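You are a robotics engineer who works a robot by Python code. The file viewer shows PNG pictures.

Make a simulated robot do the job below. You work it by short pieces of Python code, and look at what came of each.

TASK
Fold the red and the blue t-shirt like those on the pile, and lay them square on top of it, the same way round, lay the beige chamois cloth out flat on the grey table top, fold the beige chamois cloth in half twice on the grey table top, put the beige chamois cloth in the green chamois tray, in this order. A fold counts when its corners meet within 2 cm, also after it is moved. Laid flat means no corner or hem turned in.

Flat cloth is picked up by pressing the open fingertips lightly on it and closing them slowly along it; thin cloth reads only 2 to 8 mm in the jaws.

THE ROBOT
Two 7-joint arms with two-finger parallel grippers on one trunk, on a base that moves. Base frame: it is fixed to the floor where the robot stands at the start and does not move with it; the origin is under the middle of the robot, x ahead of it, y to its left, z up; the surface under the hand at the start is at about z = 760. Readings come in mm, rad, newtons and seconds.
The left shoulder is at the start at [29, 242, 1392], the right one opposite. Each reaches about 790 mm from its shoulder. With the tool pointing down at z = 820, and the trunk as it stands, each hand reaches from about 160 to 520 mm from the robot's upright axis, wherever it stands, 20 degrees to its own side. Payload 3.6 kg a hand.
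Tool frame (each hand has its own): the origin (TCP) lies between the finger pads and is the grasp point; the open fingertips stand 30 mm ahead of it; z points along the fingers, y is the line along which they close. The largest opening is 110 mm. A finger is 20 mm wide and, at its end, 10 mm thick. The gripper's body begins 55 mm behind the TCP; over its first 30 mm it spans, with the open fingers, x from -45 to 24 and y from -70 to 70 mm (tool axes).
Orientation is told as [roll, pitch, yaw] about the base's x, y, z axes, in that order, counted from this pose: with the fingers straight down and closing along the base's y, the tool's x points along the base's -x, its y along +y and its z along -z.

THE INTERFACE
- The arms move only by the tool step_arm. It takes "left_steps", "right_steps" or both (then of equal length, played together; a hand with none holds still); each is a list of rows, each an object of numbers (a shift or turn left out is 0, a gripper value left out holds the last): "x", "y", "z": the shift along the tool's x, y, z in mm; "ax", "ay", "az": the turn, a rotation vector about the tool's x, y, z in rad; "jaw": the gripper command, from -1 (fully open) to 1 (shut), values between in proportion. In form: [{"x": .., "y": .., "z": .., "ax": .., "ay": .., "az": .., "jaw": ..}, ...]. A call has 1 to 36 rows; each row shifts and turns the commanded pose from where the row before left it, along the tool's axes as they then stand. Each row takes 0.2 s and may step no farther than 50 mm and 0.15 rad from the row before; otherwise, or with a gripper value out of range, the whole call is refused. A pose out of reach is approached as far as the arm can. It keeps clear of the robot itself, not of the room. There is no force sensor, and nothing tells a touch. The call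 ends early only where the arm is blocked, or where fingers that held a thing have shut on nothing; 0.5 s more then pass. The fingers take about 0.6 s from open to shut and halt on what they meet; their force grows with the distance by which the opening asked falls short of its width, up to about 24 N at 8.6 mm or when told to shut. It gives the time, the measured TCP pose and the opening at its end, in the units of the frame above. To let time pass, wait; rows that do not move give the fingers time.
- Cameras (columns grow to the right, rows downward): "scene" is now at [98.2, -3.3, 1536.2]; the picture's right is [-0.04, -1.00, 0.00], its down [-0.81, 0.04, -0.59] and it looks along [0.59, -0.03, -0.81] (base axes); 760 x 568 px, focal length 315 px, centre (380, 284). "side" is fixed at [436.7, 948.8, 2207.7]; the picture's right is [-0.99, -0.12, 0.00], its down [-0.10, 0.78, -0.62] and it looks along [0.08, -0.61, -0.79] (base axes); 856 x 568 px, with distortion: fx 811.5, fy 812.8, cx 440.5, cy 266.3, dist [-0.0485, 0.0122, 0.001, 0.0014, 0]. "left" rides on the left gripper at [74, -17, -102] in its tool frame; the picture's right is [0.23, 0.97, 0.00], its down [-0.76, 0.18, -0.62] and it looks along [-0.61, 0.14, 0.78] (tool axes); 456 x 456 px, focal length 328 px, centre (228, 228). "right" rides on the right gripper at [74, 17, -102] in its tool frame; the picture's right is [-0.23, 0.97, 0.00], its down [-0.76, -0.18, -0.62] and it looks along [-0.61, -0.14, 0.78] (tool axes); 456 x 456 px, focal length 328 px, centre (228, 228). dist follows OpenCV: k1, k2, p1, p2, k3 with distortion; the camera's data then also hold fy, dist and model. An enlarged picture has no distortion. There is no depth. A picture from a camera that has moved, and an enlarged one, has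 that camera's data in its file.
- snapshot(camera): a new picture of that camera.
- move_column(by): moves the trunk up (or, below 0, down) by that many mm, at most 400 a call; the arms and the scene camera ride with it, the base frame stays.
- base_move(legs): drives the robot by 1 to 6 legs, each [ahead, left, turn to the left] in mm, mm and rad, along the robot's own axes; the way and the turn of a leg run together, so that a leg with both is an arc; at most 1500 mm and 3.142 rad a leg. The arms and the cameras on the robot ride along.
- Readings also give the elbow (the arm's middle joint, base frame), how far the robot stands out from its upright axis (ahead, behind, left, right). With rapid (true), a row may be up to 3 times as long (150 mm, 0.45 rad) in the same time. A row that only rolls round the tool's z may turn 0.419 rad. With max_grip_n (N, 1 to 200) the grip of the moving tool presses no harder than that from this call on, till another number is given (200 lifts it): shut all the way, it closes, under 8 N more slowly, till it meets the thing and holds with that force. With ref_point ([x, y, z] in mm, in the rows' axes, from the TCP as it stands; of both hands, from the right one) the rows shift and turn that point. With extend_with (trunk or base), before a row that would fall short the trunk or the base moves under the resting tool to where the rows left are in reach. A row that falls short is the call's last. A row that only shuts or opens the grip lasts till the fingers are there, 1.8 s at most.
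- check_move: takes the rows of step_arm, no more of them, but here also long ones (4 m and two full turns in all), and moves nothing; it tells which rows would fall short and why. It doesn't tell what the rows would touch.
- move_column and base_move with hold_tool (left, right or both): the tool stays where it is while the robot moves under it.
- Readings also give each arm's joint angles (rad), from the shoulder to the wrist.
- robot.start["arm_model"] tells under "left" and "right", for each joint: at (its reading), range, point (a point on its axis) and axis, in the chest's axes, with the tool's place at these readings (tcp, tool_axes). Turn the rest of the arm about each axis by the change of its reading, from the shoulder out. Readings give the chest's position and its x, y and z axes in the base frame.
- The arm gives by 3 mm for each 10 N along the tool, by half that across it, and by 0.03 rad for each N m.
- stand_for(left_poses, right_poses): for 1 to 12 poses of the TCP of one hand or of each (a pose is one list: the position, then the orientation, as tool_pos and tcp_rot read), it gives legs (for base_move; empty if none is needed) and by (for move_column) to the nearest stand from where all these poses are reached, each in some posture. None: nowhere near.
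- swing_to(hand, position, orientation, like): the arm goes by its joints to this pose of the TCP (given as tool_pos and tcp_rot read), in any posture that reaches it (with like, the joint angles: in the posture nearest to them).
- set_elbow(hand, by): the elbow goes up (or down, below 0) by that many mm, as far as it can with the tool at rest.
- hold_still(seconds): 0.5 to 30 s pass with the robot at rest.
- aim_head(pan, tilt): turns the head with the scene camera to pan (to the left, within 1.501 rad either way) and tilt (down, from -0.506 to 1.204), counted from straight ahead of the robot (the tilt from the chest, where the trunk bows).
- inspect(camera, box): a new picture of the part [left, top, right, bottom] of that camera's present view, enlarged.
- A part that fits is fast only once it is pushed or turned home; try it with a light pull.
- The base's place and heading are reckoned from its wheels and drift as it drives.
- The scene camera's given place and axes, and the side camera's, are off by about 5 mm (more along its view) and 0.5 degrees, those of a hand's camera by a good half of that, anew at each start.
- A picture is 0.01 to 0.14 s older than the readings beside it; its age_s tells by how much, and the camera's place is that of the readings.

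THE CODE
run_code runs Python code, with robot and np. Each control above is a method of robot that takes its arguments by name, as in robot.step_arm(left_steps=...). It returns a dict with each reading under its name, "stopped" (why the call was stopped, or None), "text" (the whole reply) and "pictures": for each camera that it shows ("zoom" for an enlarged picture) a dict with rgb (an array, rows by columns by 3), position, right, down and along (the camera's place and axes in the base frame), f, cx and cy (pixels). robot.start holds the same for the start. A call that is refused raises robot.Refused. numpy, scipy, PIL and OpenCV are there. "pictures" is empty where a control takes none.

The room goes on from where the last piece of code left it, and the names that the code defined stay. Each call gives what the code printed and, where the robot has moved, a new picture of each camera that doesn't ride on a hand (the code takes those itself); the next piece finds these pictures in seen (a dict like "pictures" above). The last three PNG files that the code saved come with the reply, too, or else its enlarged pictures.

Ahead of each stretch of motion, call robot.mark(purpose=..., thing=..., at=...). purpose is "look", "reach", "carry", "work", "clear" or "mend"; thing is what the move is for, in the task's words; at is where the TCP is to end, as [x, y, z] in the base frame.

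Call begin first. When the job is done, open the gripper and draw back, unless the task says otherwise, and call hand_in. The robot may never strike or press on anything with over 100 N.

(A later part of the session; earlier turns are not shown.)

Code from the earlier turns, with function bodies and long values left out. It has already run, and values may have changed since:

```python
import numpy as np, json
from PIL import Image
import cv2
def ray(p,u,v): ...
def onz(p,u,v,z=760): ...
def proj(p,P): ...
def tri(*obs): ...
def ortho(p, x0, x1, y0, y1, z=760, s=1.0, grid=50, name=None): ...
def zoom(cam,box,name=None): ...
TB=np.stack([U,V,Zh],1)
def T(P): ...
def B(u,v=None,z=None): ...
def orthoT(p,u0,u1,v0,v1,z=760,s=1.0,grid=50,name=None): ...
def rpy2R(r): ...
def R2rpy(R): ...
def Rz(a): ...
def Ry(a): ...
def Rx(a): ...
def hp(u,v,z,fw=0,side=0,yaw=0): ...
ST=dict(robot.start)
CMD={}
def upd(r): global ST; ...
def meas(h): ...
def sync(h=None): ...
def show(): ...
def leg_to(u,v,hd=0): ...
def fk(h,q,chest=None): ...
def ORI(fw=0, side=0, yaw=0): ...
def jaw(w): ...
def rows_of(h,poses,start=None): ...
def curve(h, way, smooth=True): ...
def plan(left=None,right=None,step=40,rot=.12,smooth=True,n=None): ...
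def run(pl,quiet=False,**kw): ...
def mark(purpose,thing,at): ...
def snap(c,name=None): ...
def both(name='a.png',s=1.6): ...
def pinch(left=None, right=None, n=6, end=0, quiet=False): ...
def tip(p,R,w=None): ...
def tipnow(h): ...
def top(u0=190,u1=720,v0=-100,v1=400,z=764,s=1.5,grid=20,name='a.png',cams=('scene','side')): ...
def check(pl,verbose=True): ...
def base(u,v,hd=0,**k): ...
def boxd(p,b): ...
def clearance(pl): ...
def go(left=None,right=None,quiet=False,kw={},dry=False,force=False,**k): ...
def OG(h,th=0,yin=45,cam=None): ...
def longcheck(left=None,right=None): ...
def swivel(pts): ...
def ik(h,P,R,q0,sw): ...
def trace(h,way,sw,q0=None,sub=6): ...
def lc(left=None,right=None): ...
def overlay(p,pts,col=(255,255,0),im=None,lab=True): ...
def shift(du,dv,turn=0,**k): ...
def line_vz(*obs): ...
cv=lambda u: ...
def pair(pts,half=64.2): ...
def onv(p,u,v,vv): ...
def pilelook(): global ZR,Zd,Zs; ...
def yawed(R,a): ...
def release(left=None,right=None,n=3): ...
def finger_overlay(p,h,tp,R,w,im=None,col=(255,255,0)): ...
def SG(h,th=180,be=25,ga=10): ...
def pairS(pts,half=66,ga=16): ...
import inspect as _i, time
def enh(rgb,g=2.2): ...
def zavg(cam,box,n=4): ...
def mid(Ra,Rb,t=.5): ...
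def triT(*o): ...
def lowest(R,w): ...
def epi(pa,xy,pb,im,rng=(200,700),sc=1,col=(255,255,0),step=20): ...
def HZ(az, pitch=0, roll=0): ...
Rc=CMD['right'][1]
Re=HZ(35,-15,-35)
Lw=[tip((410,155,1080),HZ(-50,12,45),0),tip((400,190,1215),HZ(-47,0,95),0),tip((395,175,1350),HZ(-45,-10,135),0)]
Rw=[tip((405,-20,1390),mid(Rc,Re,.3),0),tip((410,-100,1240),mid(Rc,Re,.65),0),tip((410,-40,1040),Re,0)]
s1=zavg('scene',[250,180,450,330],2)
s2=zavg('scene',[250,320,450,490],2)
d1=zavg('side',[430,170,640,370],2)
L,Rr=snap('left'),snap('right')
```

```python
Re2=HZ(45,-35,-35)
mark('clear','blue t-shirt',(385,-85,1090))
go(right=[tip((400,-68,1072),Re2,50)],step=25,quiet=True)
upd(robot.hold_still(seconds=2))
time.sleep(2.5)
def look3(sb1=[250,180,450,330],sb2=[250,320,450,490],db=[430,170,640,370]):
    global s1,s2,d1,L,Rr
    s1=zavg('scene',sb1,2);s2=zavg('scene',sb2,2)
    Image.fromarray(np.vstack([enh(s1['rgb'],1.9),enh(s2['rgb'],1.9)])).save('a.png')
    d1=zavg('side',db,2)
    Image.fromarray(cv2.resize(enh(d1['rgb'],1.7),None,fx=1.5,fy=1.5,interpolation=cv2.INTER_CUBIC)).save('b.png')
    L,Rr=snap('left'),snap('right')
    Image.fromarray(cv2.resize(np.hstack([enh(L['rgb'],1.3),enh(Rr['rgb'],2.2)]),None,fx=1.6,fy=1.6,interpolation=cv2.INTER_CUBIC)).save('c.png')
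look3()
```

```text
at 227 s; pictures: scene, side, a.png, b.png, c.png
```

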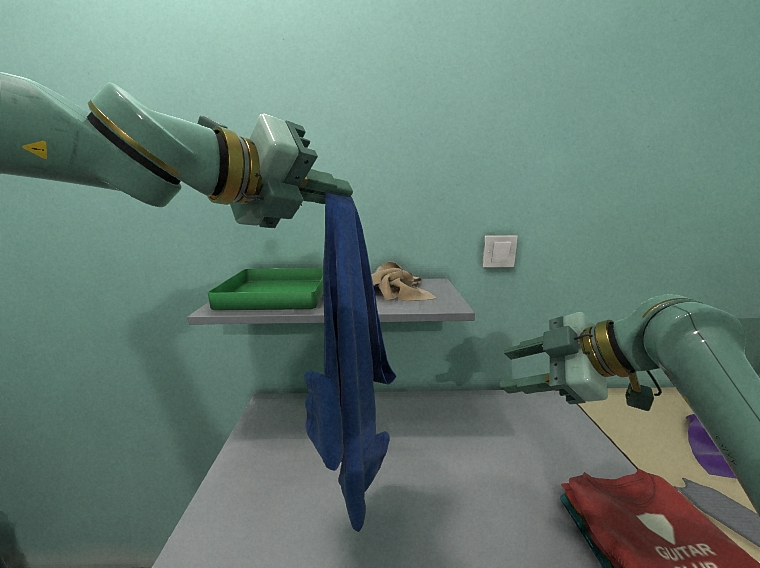

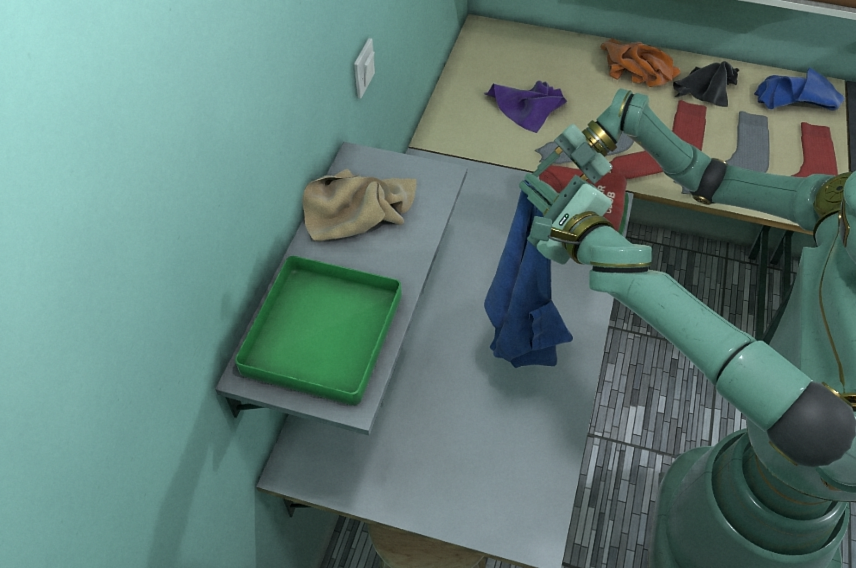

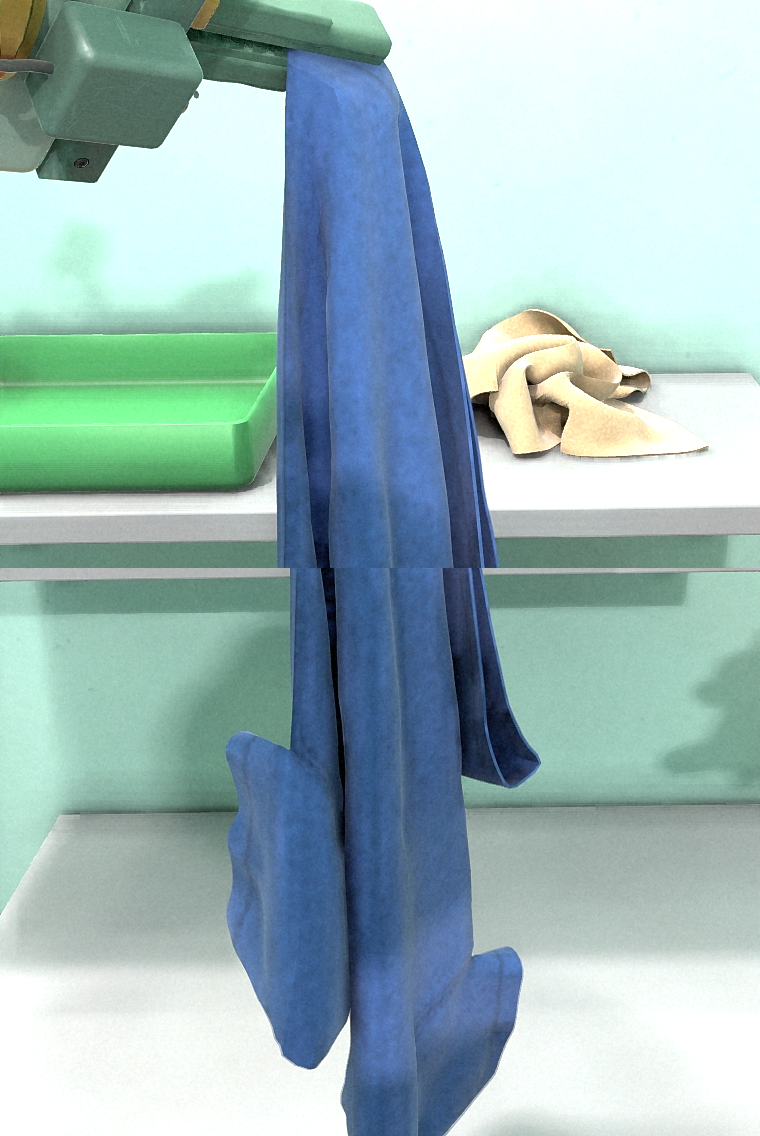

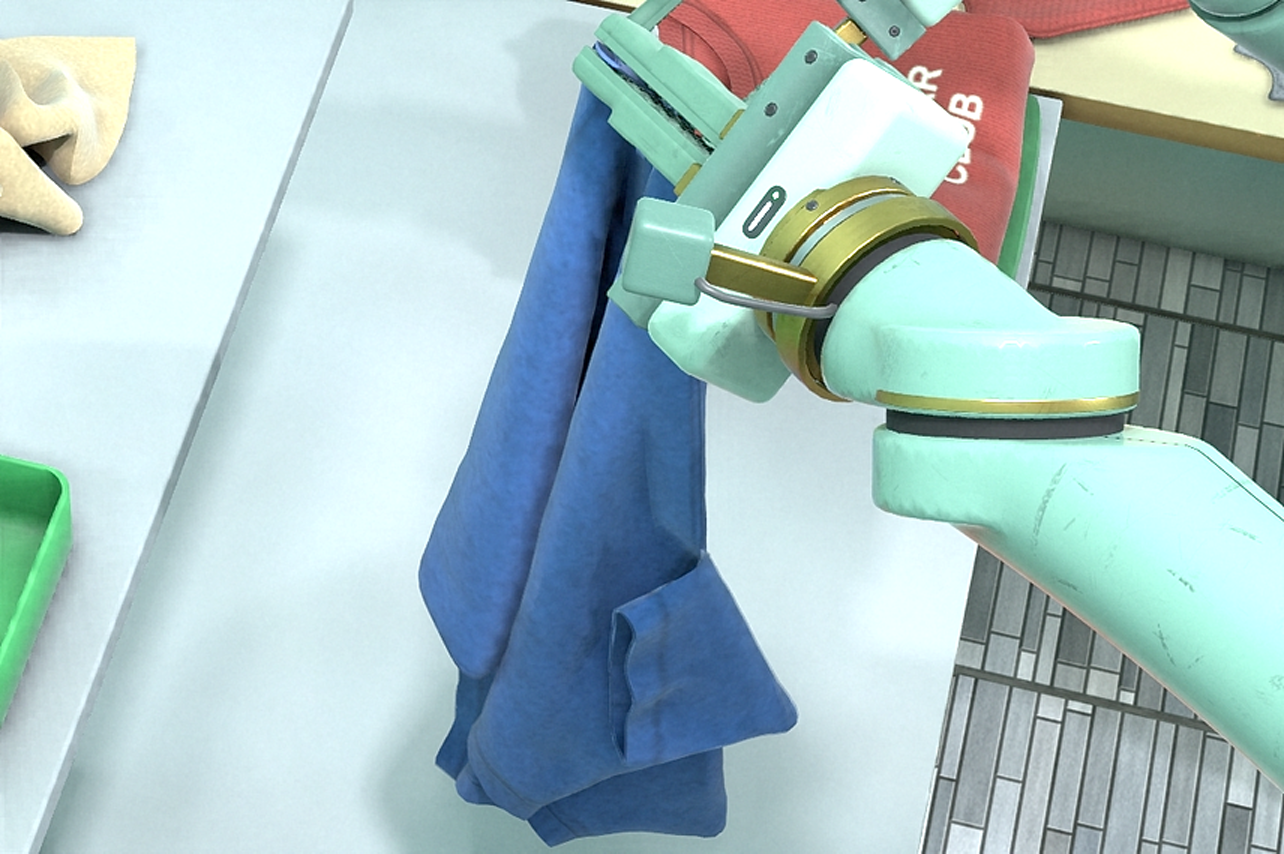

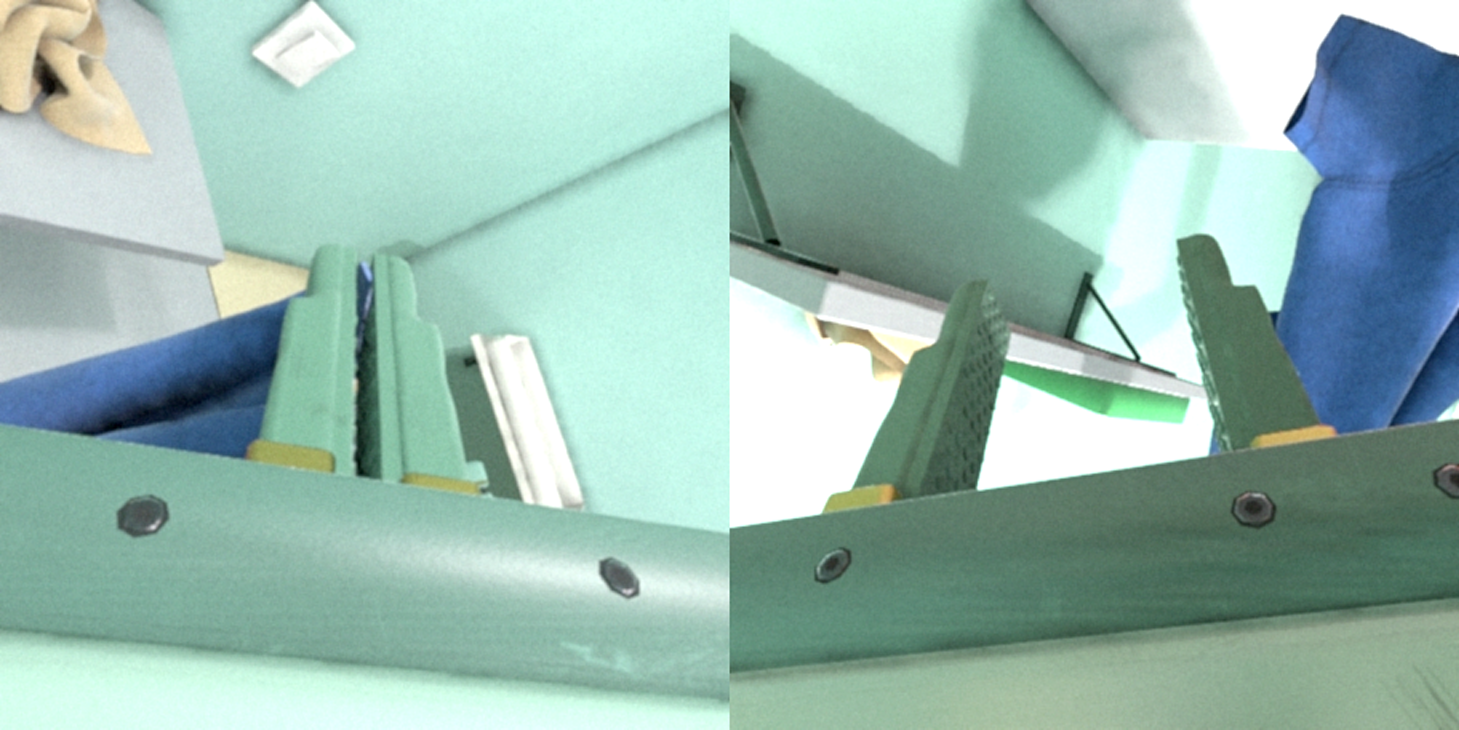

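```python
for z in(1070,1050,1030): print(T(onz(s2,512,787-568,z)))
C0=T(onz(s2,512,787-568,1050))
RR3=HZ(38,-8,-10);zt=RR3[:,2]@TB
mark('reach','blue t-shirt',C0)
go(right=[tip(C0-85*zt+[0,0,0],RR3,50)])
time.sleep(1)
Rr=snap('right');Image.fromarray(cv2.resize(enh(Rr['rgb'],2.0),None,fx=2.2,fy=2.2,interpolation=cv2.INTER_CUBIC)).save('a.png')
s3=zavg('scene',[345,335,435,402],2)
Image.fromarray(cv2.resize(enh(s3['rgb'],2.4),None,fx=1.3,fy=1.3,interpolation=cv2.INTER_CUBIC)).save('b.png')
```

```text
[ 372.7  114.3 1070. ]
[ 401.   113.1 1050. ]
[ 429.4  111.9 1030. ]
left tcp [ 373.7  196.7 1355.7] cmd [ 374.1  195.9 1355.2] open 3.1 elbow [   7.   499.6 1404.2] q [2.833, 0.48, -2.409, 1.653, 0.436, 0.115, -0.387]
right tcp [ 310.3   43.9 1066.6] cmd [ 311.3   43.  1066. ] open 50.4 elbow [ -18.2 -140.4  877. ] q [0.504, 0.117, -0.215, 2.231, 0.946, -1.3, 0.03]
t 229.5 stopped None base [-224.4  131. ] -0.4 chest [-164.1  132.3 1163.6]
at 230 s; pictures: scene, side, a.png, b.png
```

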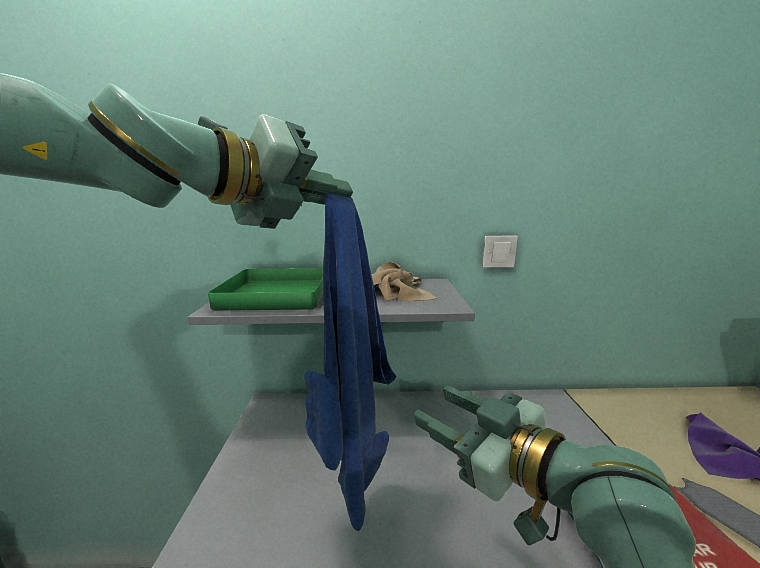

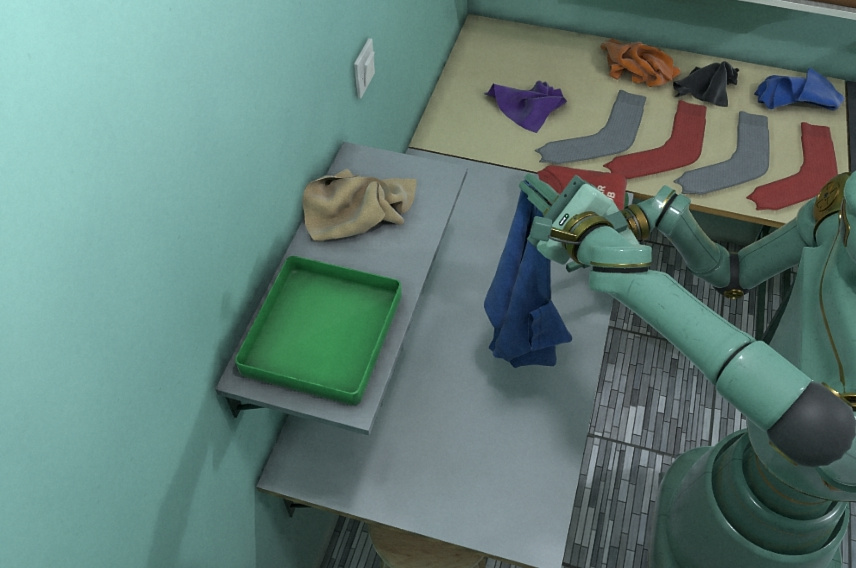

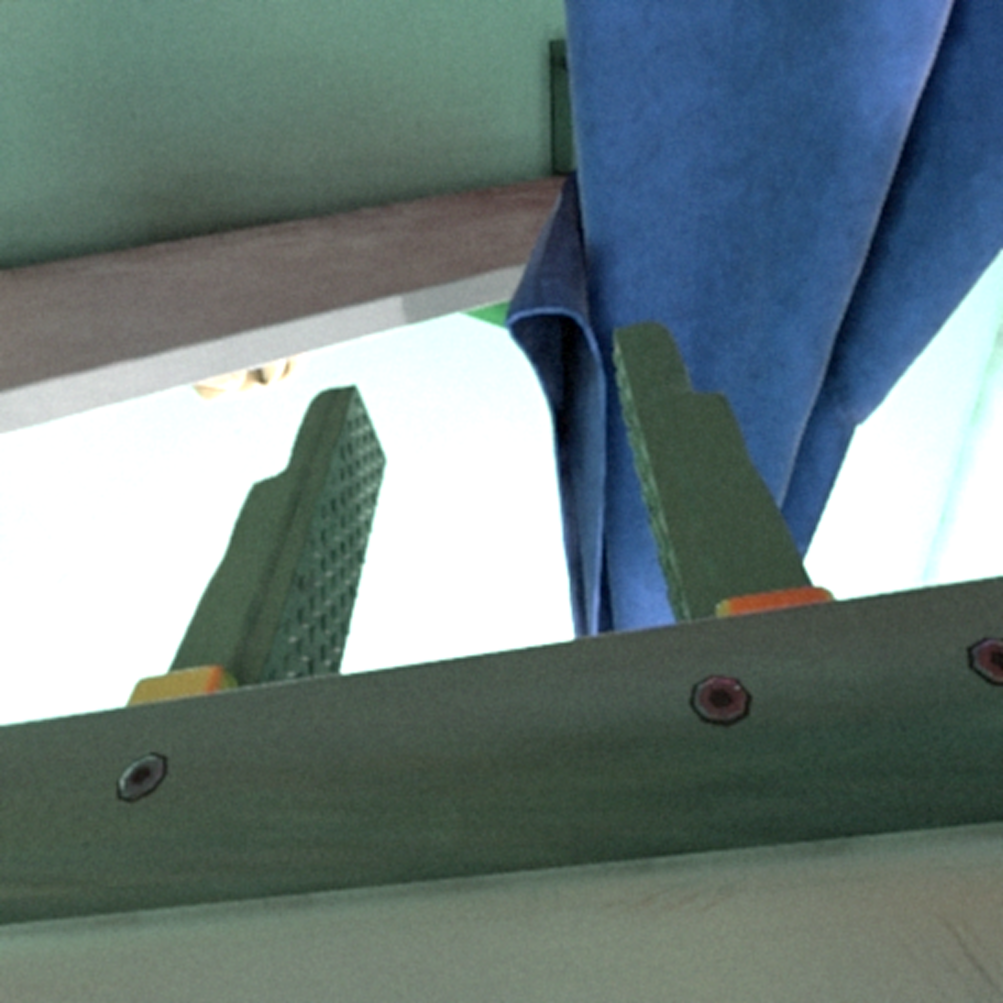

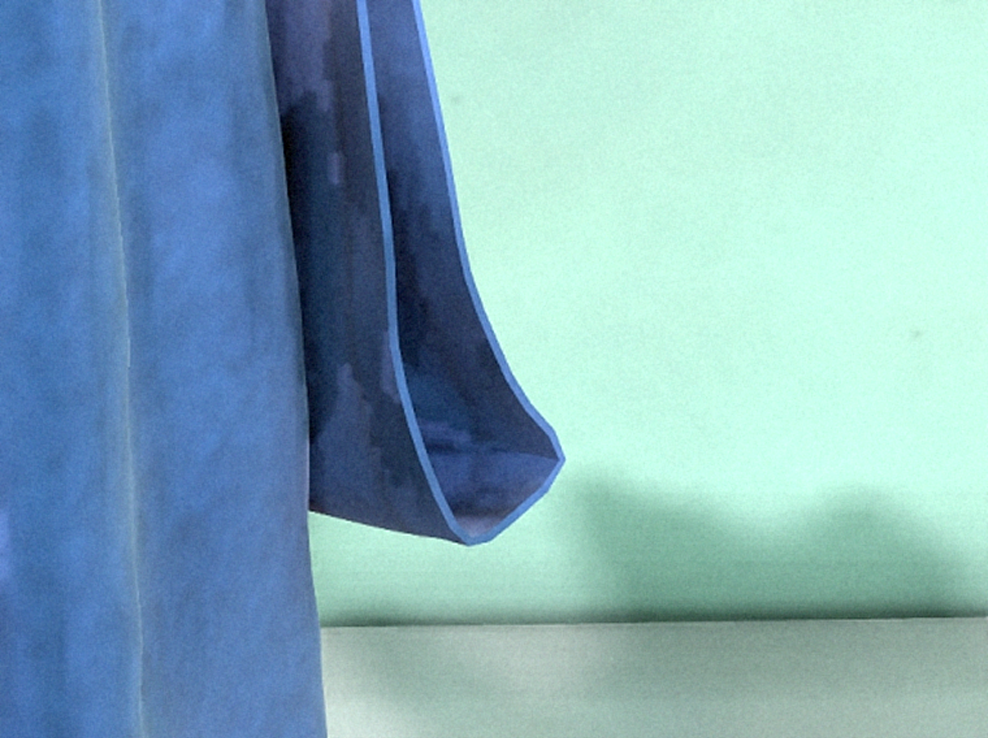

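```python
print('sharp',triT((Rr,508/2.2,320/2.2),(s3,563/1.3,460/1.3)))
print('bottom',triT((Rr,580/2.2,315/2.2),(s3,470/1.3,543/1.3)))
print('near panel',triT((Rr,603/2.2,400/2.2),(s3,398/1.3,370/1.3)))
print('far panel',triT((Rr,555/2.2,420/2.2),(s3,470/1.3,280/1.3)))
zr=zavg('right',[190,60,330,200],3)
im=cv2.resize(enh(zr['rgb'],2.6),None,fx=2,fy=2,interpolation=cv2.INTER_CUBIC)
epi(s3,(312/1.3,511/1.3),zr,im,(520,680),2,(255,0,0),15)
Image.fromarray(im).save('a.png')
```

```text
sharp (array([ 390.6,  105. , 1071.6]), [2.7, 2.7])
bottom (array([ 373.6,  118.7, 1069.7]), [2.5, 2.5])
near panel (array([ 372.8,  128.4, 1098.4]), [1.9, 1.9])
far panel (array([ 384.2,  118.2, 1105.7]), [1.7, 1.7])
at 230 s; pictures: a.png
```

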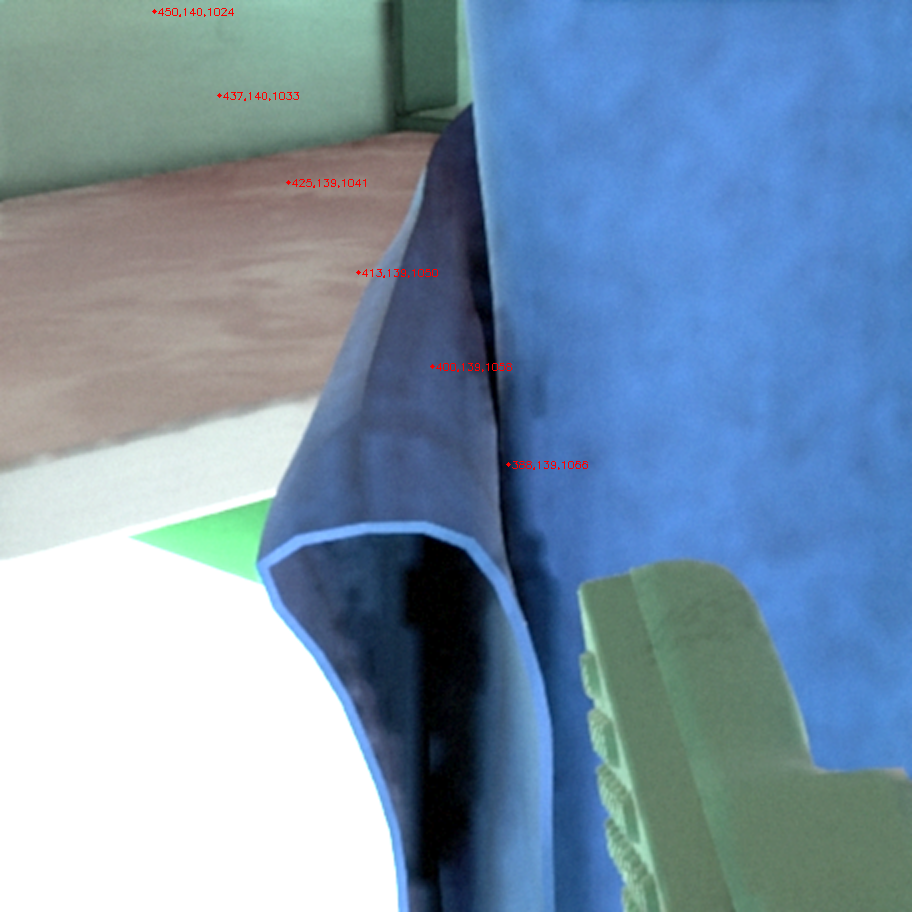

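```python
for y in (250,400,520):
  for ys in (300,400,500,600):
    X,r=triT((zr,(478+(y-100)*.062)/2,y/2),(s3,(268+ys*.08)/1.3,ys/1.3))
    if r[0]<3: print(y,ys,X,r)
print(Rr['position']@TB)
RR4=HZ(38,-10,0);zt=RR4[:,2]@TB
tg=np.array([382,113,1079.])+21*zt
im=finger_overlay(Rr,'right',tg,RR4,38,im=enh(Rr['rgb'],2));Image.fromarray(cv2.resize(im,None,fx=2.2,fy=2.2,interpolation=cv2.INTER_CUBIC)).save('a.png')
im=finger_overlay(s3,'right',tg,RR4,38,im=enh(s3['rgb'],2.4));Image.fromarray(im).save('b.png')
```

```text
250 600 [ 393.9  139.7 1046.7] [1.4, 1.4]
400 500 [ 394.7  141.2 1062.8] [2.0, 2.0]
400 600 [ 384.5  136.8 1057.4] [2.8, 2.8]
520 500 [ 386.6  138.6 1071.4] [1.6, 1.6]
[ 219.10922324  -21.38967722 1007.2       ]
at 230 s; pictures: a.png, b.png
```

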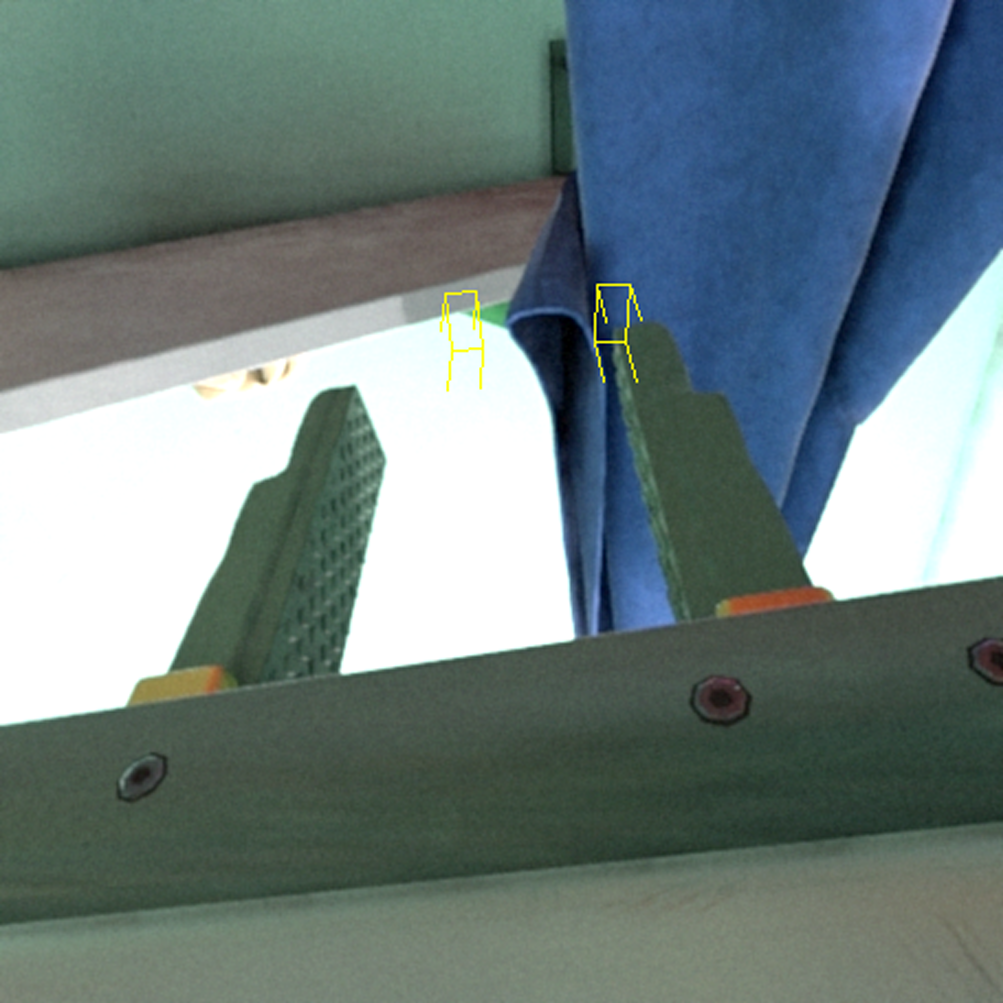

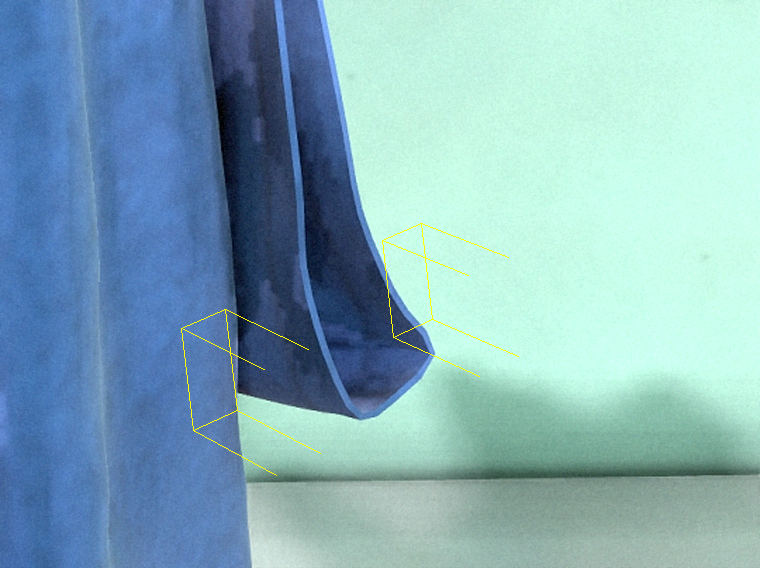

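```python
RR4=HZ(35,-10,0);zt=RR4[:,2]@TB
tg=np.array([382,113,1078.])+21*zt
go(right=[tip(tg-40*zt,RR4,40),tip(tg,RR4,38)],step=[30,15],quiet=True)
Rr=snap('right');Image.fromarray(cv2.resize(enh(Rr['rgb'],2.0),None,fx=2,fy=2,interpolation=cv2.INTER_CUBIC)).save('a.png')
s3=zavg('scene',[345,335,435,402],2)
Image.fromarray(enh(s3['rgb'],2.4)).save('b.png')
```

```text
at 232 s; pictures: scene, side, a.png, b.png
```

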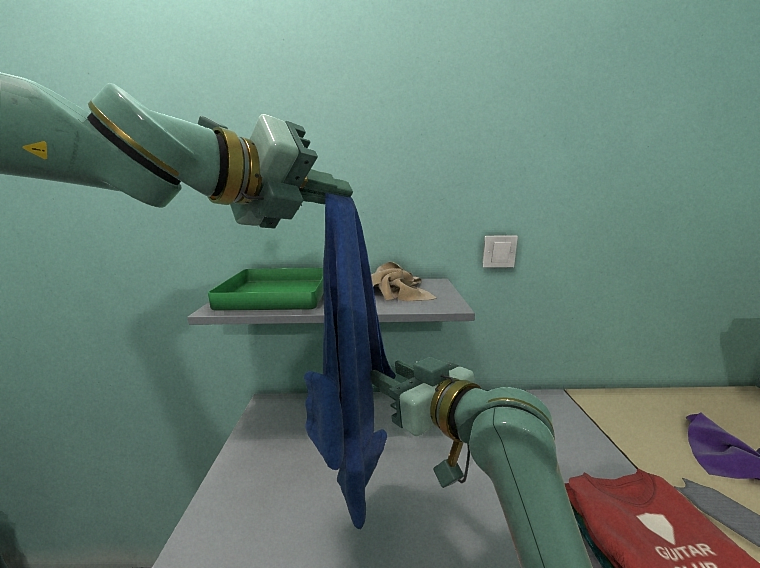

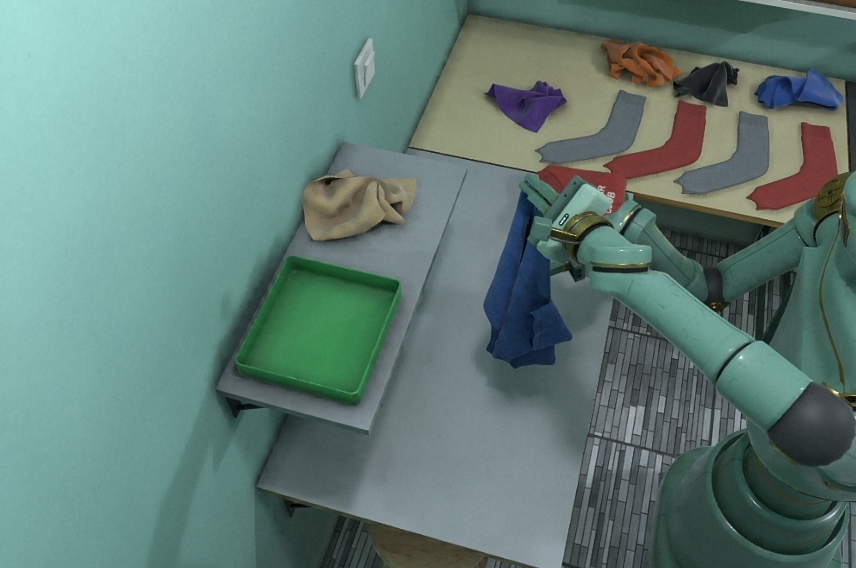

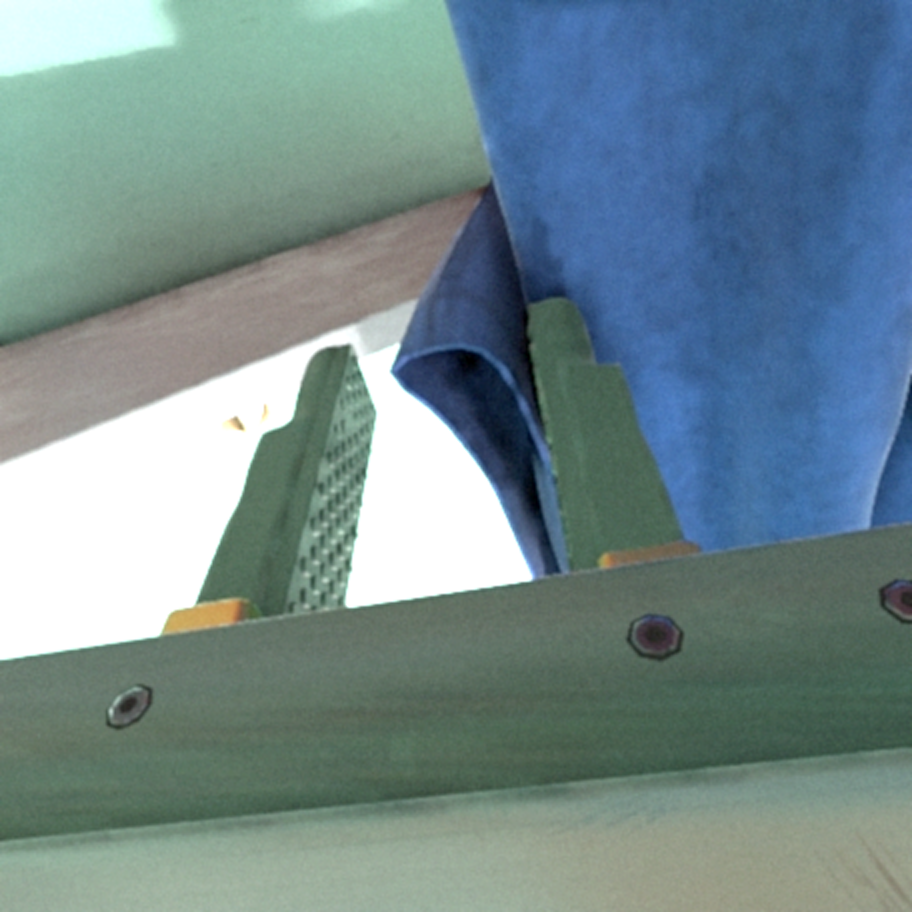

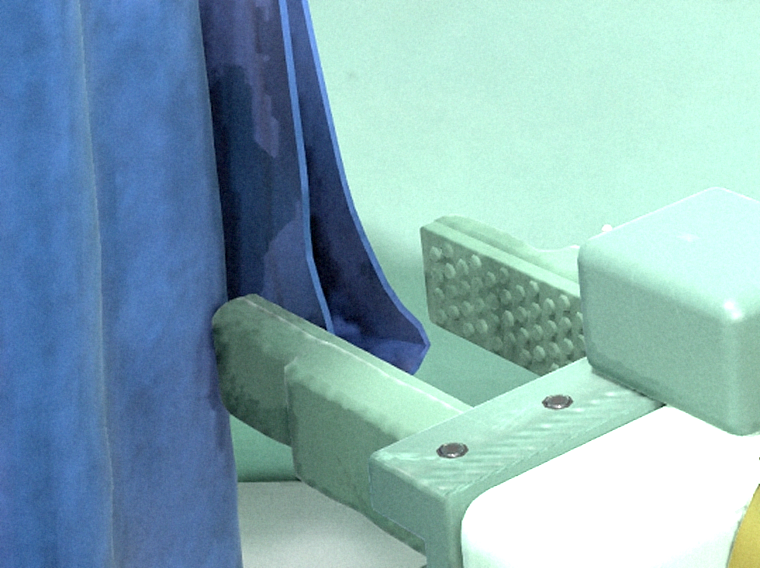

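```python
pinch(right=T(CMD['right'][0]+RR4@[0,3,3]),n=4,quiet=True);print(ST['right_opening'],tipnow('left'),tipnow('right'))
RRs=ORI(35,25,90);RLs=HZ(-62,-12,140)
Lw=[tip((375,215,1310),HZ(-52,-11,137),0),tip((350,255,1270),RLs,0)]
Rw=[tip((375,30,1160),mid(RR4,RRs,.5),0),tip((350,-5,1262),RRs,0)]
mark('work','blue t-shirt',(335,130,1280))
go(left=Lw,right=Rw)
time.sleep(1.5)
look3([220,170,540,370],[220,340,540,540],[430,150,700,420])
```

```text
2.8 [ 395.  175. 1350.] [ 399.6  129.  1073.8]
left tcp [ 335.7  281.6 1276.1] cmd [ 336.2  280.9 1276.2] open 3.1 elbow [   8.4  608.2 1301.9] q [2.576, 0.925, -2.197, 1.761, -0.155, 0.517, -0.553]
right tcp [ 331.   -12.7 1285.3] cmd [ 332.8  -15.4 1284.3] open 2.8 elbow [ 144.8 -220.7 1187.1] q [1.751, 0.414, -0.597, 1.621, 2.133, -2.457, 0.471]
t 236.4 stopped None base [-224.4  131. ] -0.4 chest [-164.   132.7 1163.2]
at 240 s; pictures: scene, side, a.png, b.png, c.png
```

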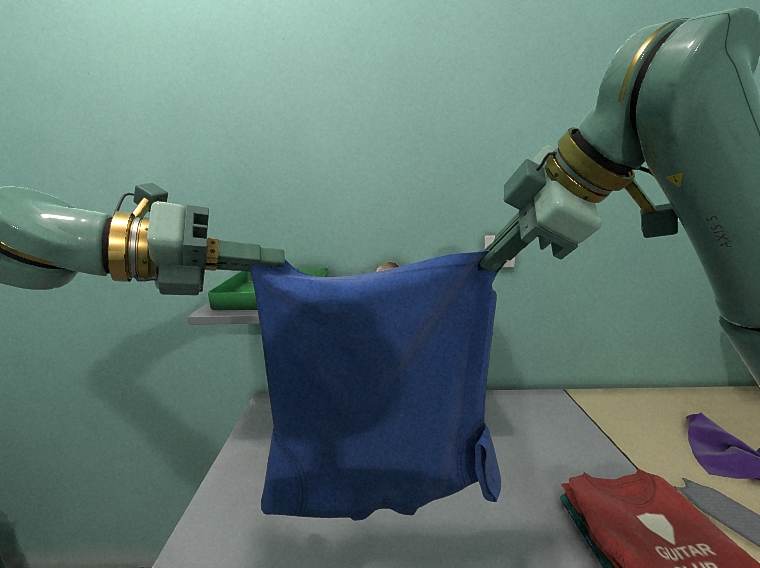

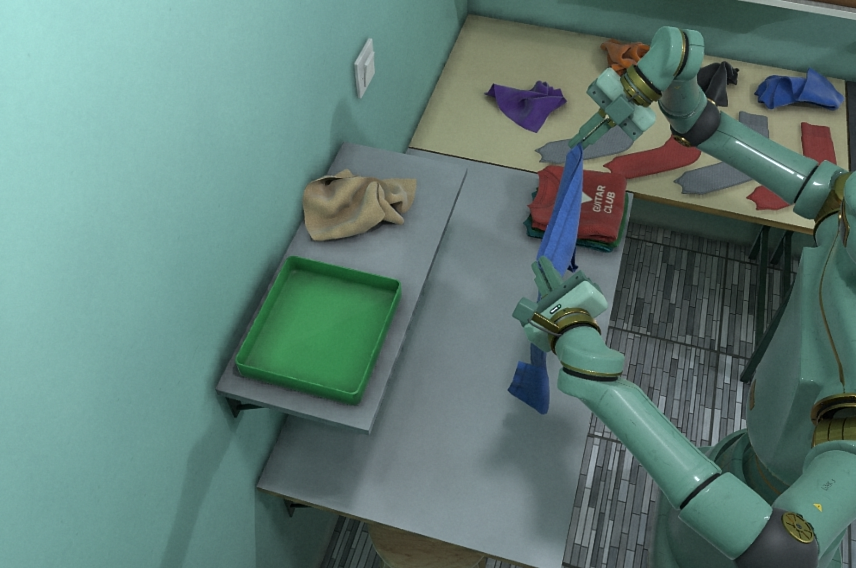

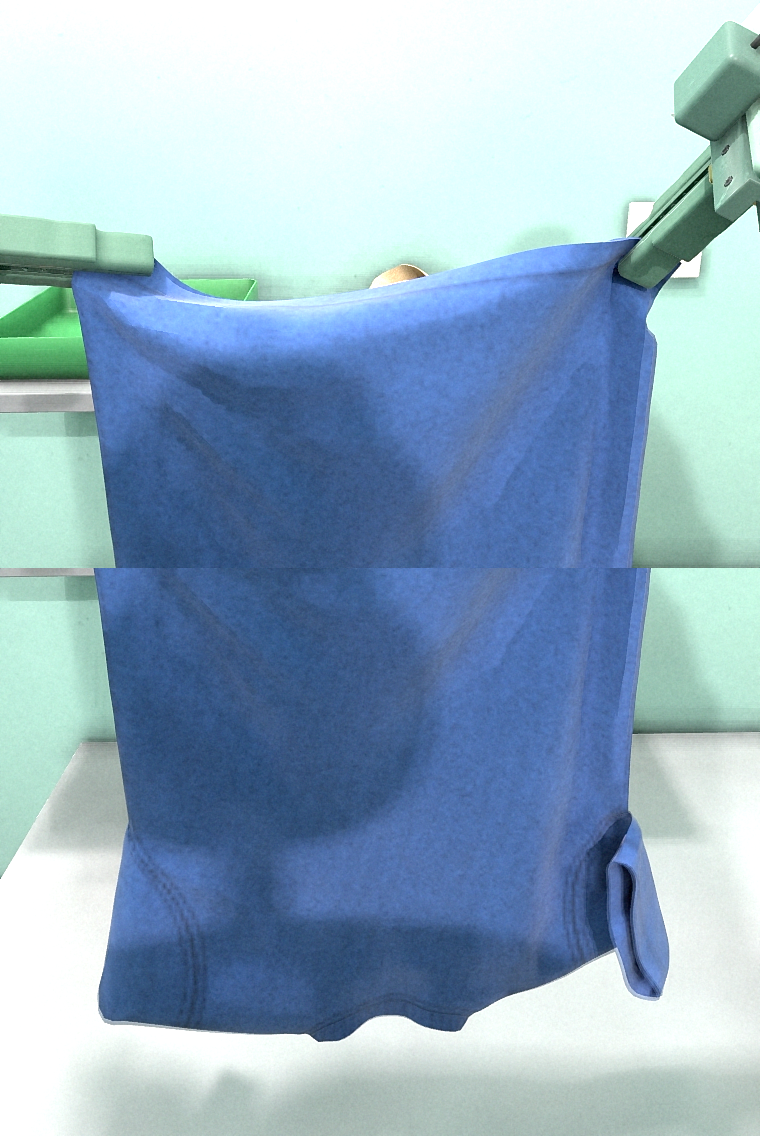

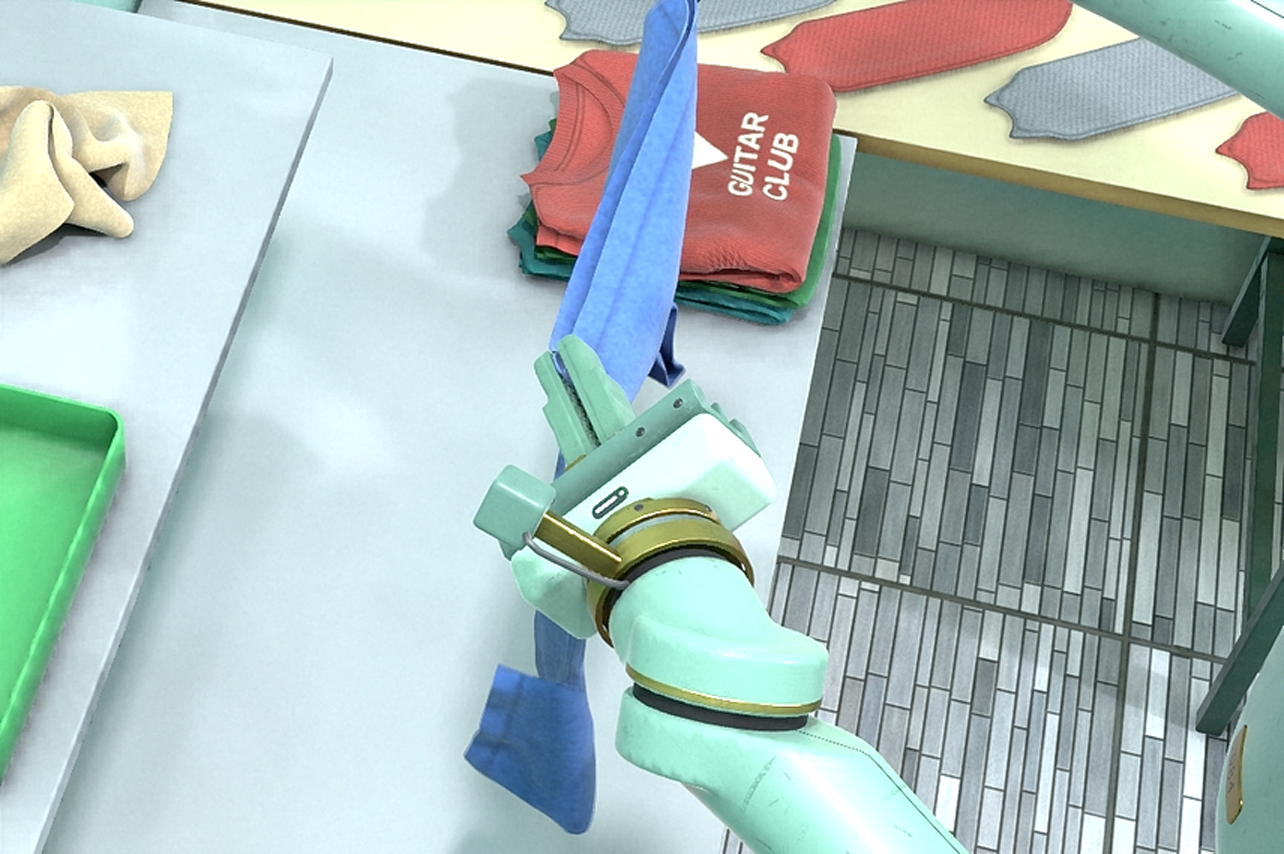

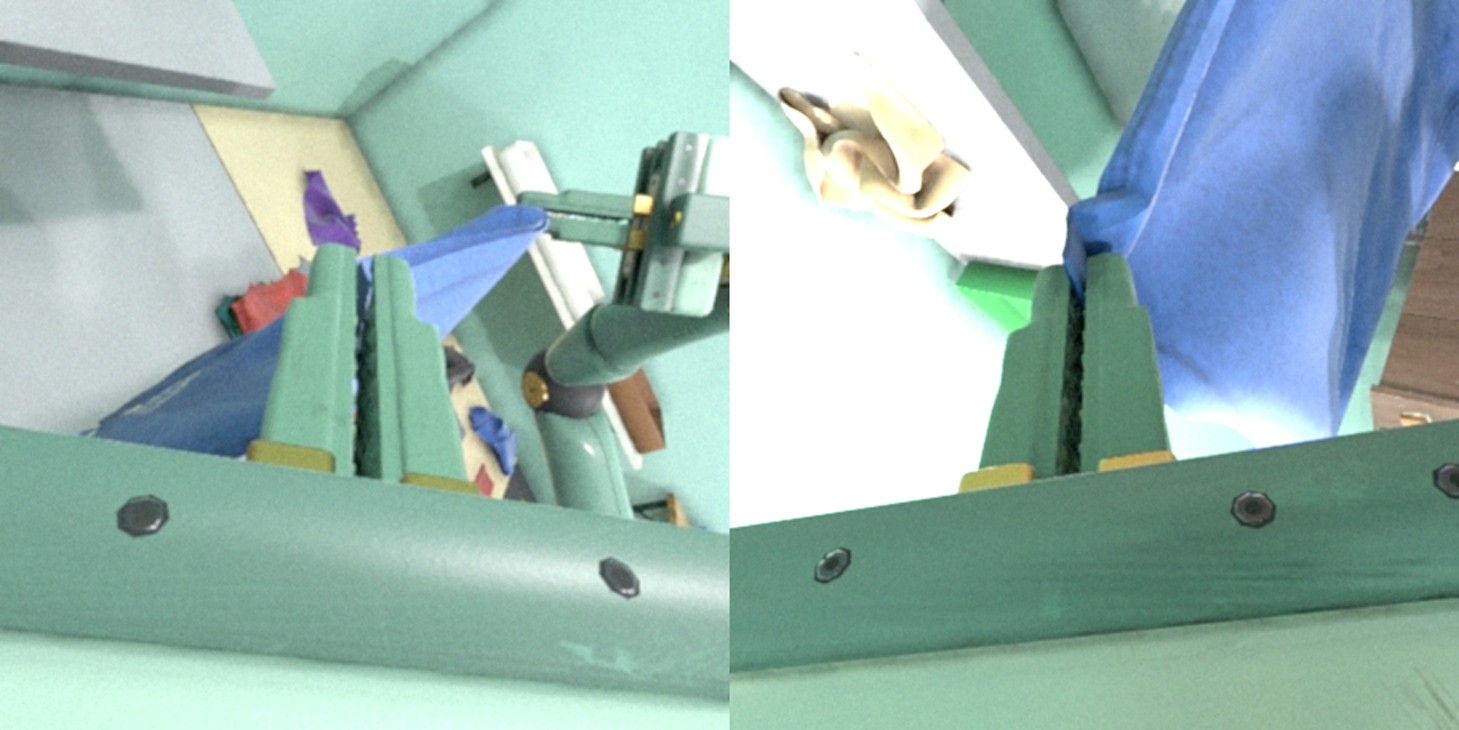

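```python
def onu(p,x,y,uu):
    o,d=ray(p,x,y);o=o@TB;d=d@TB;return (o+d*(uu-o[0])/d[0]).round(1)
print('L fold bottom',triT((s2,103,1020-568),(d1,580/1.5,833/1.5)))
for xy in[(497,665),(465,762),(585,685)]: print(xy,onv(d1,xy[0]/1.5,xy[1]/1.5,285))
for n_,xy in dict(collarL=(318,1041),collarR=(462,1030),armL=(128,822),armR=(630,812),shL=(195,1028),shR=(590,960),neck=(390,1015)).items(): print(n_,onu(s2,xy[0],xy[1]-568,345))
for n_,xy in dict(l=(75,275),l2=(155,260),r=(637,240),r2=(683,265),r3=(655,335),mid=(300,300)).items(): print(n_,onu(s1,xy[0],xy[1],345))
print(tipnow('left'),tipnow('right'))
```

```text
L fold bottom (array([294.3, 295.5, 918.8]), [0.4, 0.4])
(497, 665) [ 355.2  285.  1055.1]
(465, 762) [365.1 285.  947.8]
(585, 685) [ 308.2  285.  1056. ]
collarL [345.  172.6 829.7]
collarR [345.   71.8 839.2]
armL [ 345.   286.8 1018.1]
armR [ 345.   -27.5 1023.8]
shL [345.  257.8 842.9]
shR [345.  -12.6 902.5]
neck [345.  122.2 853.8]
l [ 345.   290.1 1264.7]
l2 [ 345.   247.3 1272.7]
r [ 345.    -5.3 1283. ]
r2 [ 345.   -31.1 1269.6]
r3 [ 345.   -20.5 1230.5]
mid [ 345.   171.9 1250.7]
[ 350.  255. 1270.] [ 350.   -5. 1262.]
at 240 s; pictures: none, as the robot has not moved
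```

```python
def two(pts,half=133):
    Lw=[];Rw=[]
    for u,v,z,RL,RRr,dy in pts:
        Lw.append(tip((u-dy,v+half,z+4),RL,0));Rw.append(tip((u+dy,v-half,z-4),RRr,0))
    return Lw,Rw
RLc=HZ(-72,-14,140);RRc=ORI(12,42,90)
seq1=[(240,165,1255,mid(RLs,RLc,.6),mid(RRs,RRc,.6),0),(170,195,1180,RLc,RRc,5),(168,205,1035,RLc,RRc,10)]
Lw,Rw=two(seq1);go(left=Lw,right=Rw,dry=True)
seq2=[(210,190,1032,RLc,RRc,10),(245,155,1030,RLc,RRc,8),(285,130,1025,RLc,RRc,0)]
RLf=HZ(-45,-45,95);RRf=ORI(32,18,90)
seq3=[(370,130,950,mid(RLc,RLf,.5),mid(RRc,RRf,.5),0),(425,130,810,RLf,RRf,0)]
Lw,Rw=two(seq1+seq2+seq3);print(lc(Lw,Rw))
```

```text
clearance {'left': {'shelf': 242, 'table': 236, 'wall': 449}, 'right': {'shelf': 296, 'table': 298, 'wall': 453}}
check(10 rows): every row is in reach
every row is in reach
at 240 s; pictures: scene, side
```

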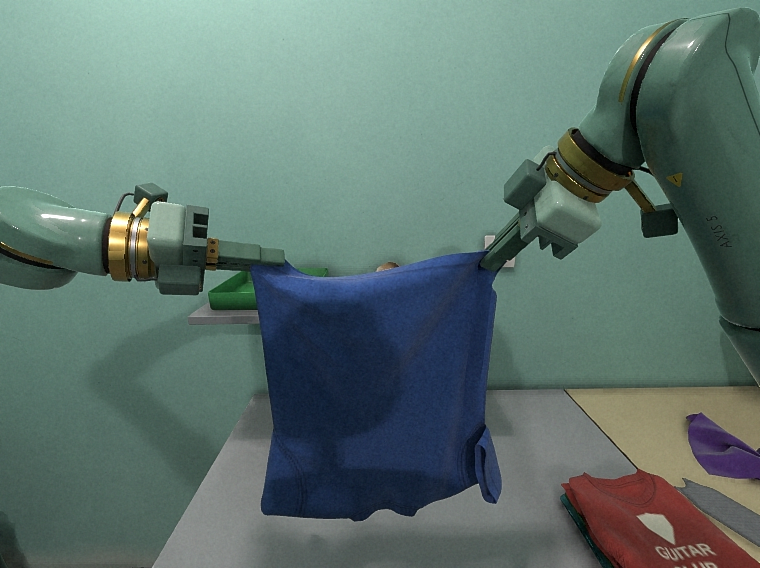

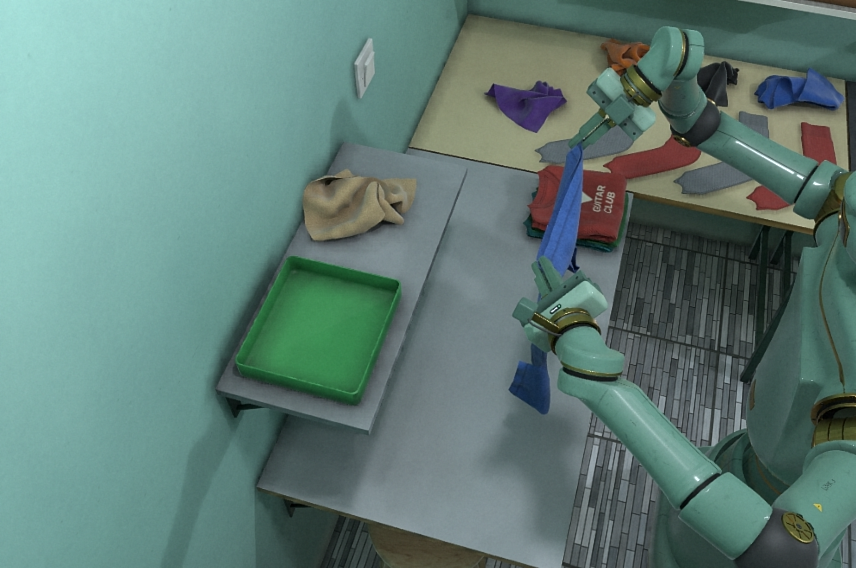

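```python
mark('work','blue t-shirt',(160,205,1050))
Lw,Rw=two(seq1);go(left=Lw,right=Rw,step=35)
upd(robot.aim_head(pan=0.0,tilt=0.85))
time.sleep(1.5)
d1=zavg('side',[540,300,720,500],2)
Image.fromarray(cv2.resize(enh(d1['rgb'],1.7),None,fx=1.4,fy=1.4,interpolation=cv2.INTER_CUBIC)).save('b.png')
s1=zavg('scene',[150,150,550,450],2);Image.fromarray(cv2.resize(enh(s1['rgb'],1.7),None,fx=1.4,fy=1.4,interpolation=cv2.INTER_CUBIC)).save('a.png')
```

```text
left tcp [ 148.2  365.7 1046.4] cmd [ 149.   365.7 1046.3] open 3.1 elbow [-155.2  686.6 1138. ] q [2.11, 1.714, -2.173, 2.313, -0.613, 0.719, -0.949]
right tcp [ 169.9   54.2 1054.4] cmd [ 171.8   52.4 1052.8] open 2.8 elbow [  64.  -248.1  973.9] q [0.927, 0.499, -0.476, 2.367, 2.021, -2.098, 0.555]
t 243.6 stopped None base [-224.4  131. ] -0.4 chest [-164.3  132.8 1163.6]
at 245 s; pictures: scene, side, b.png, a.png
```

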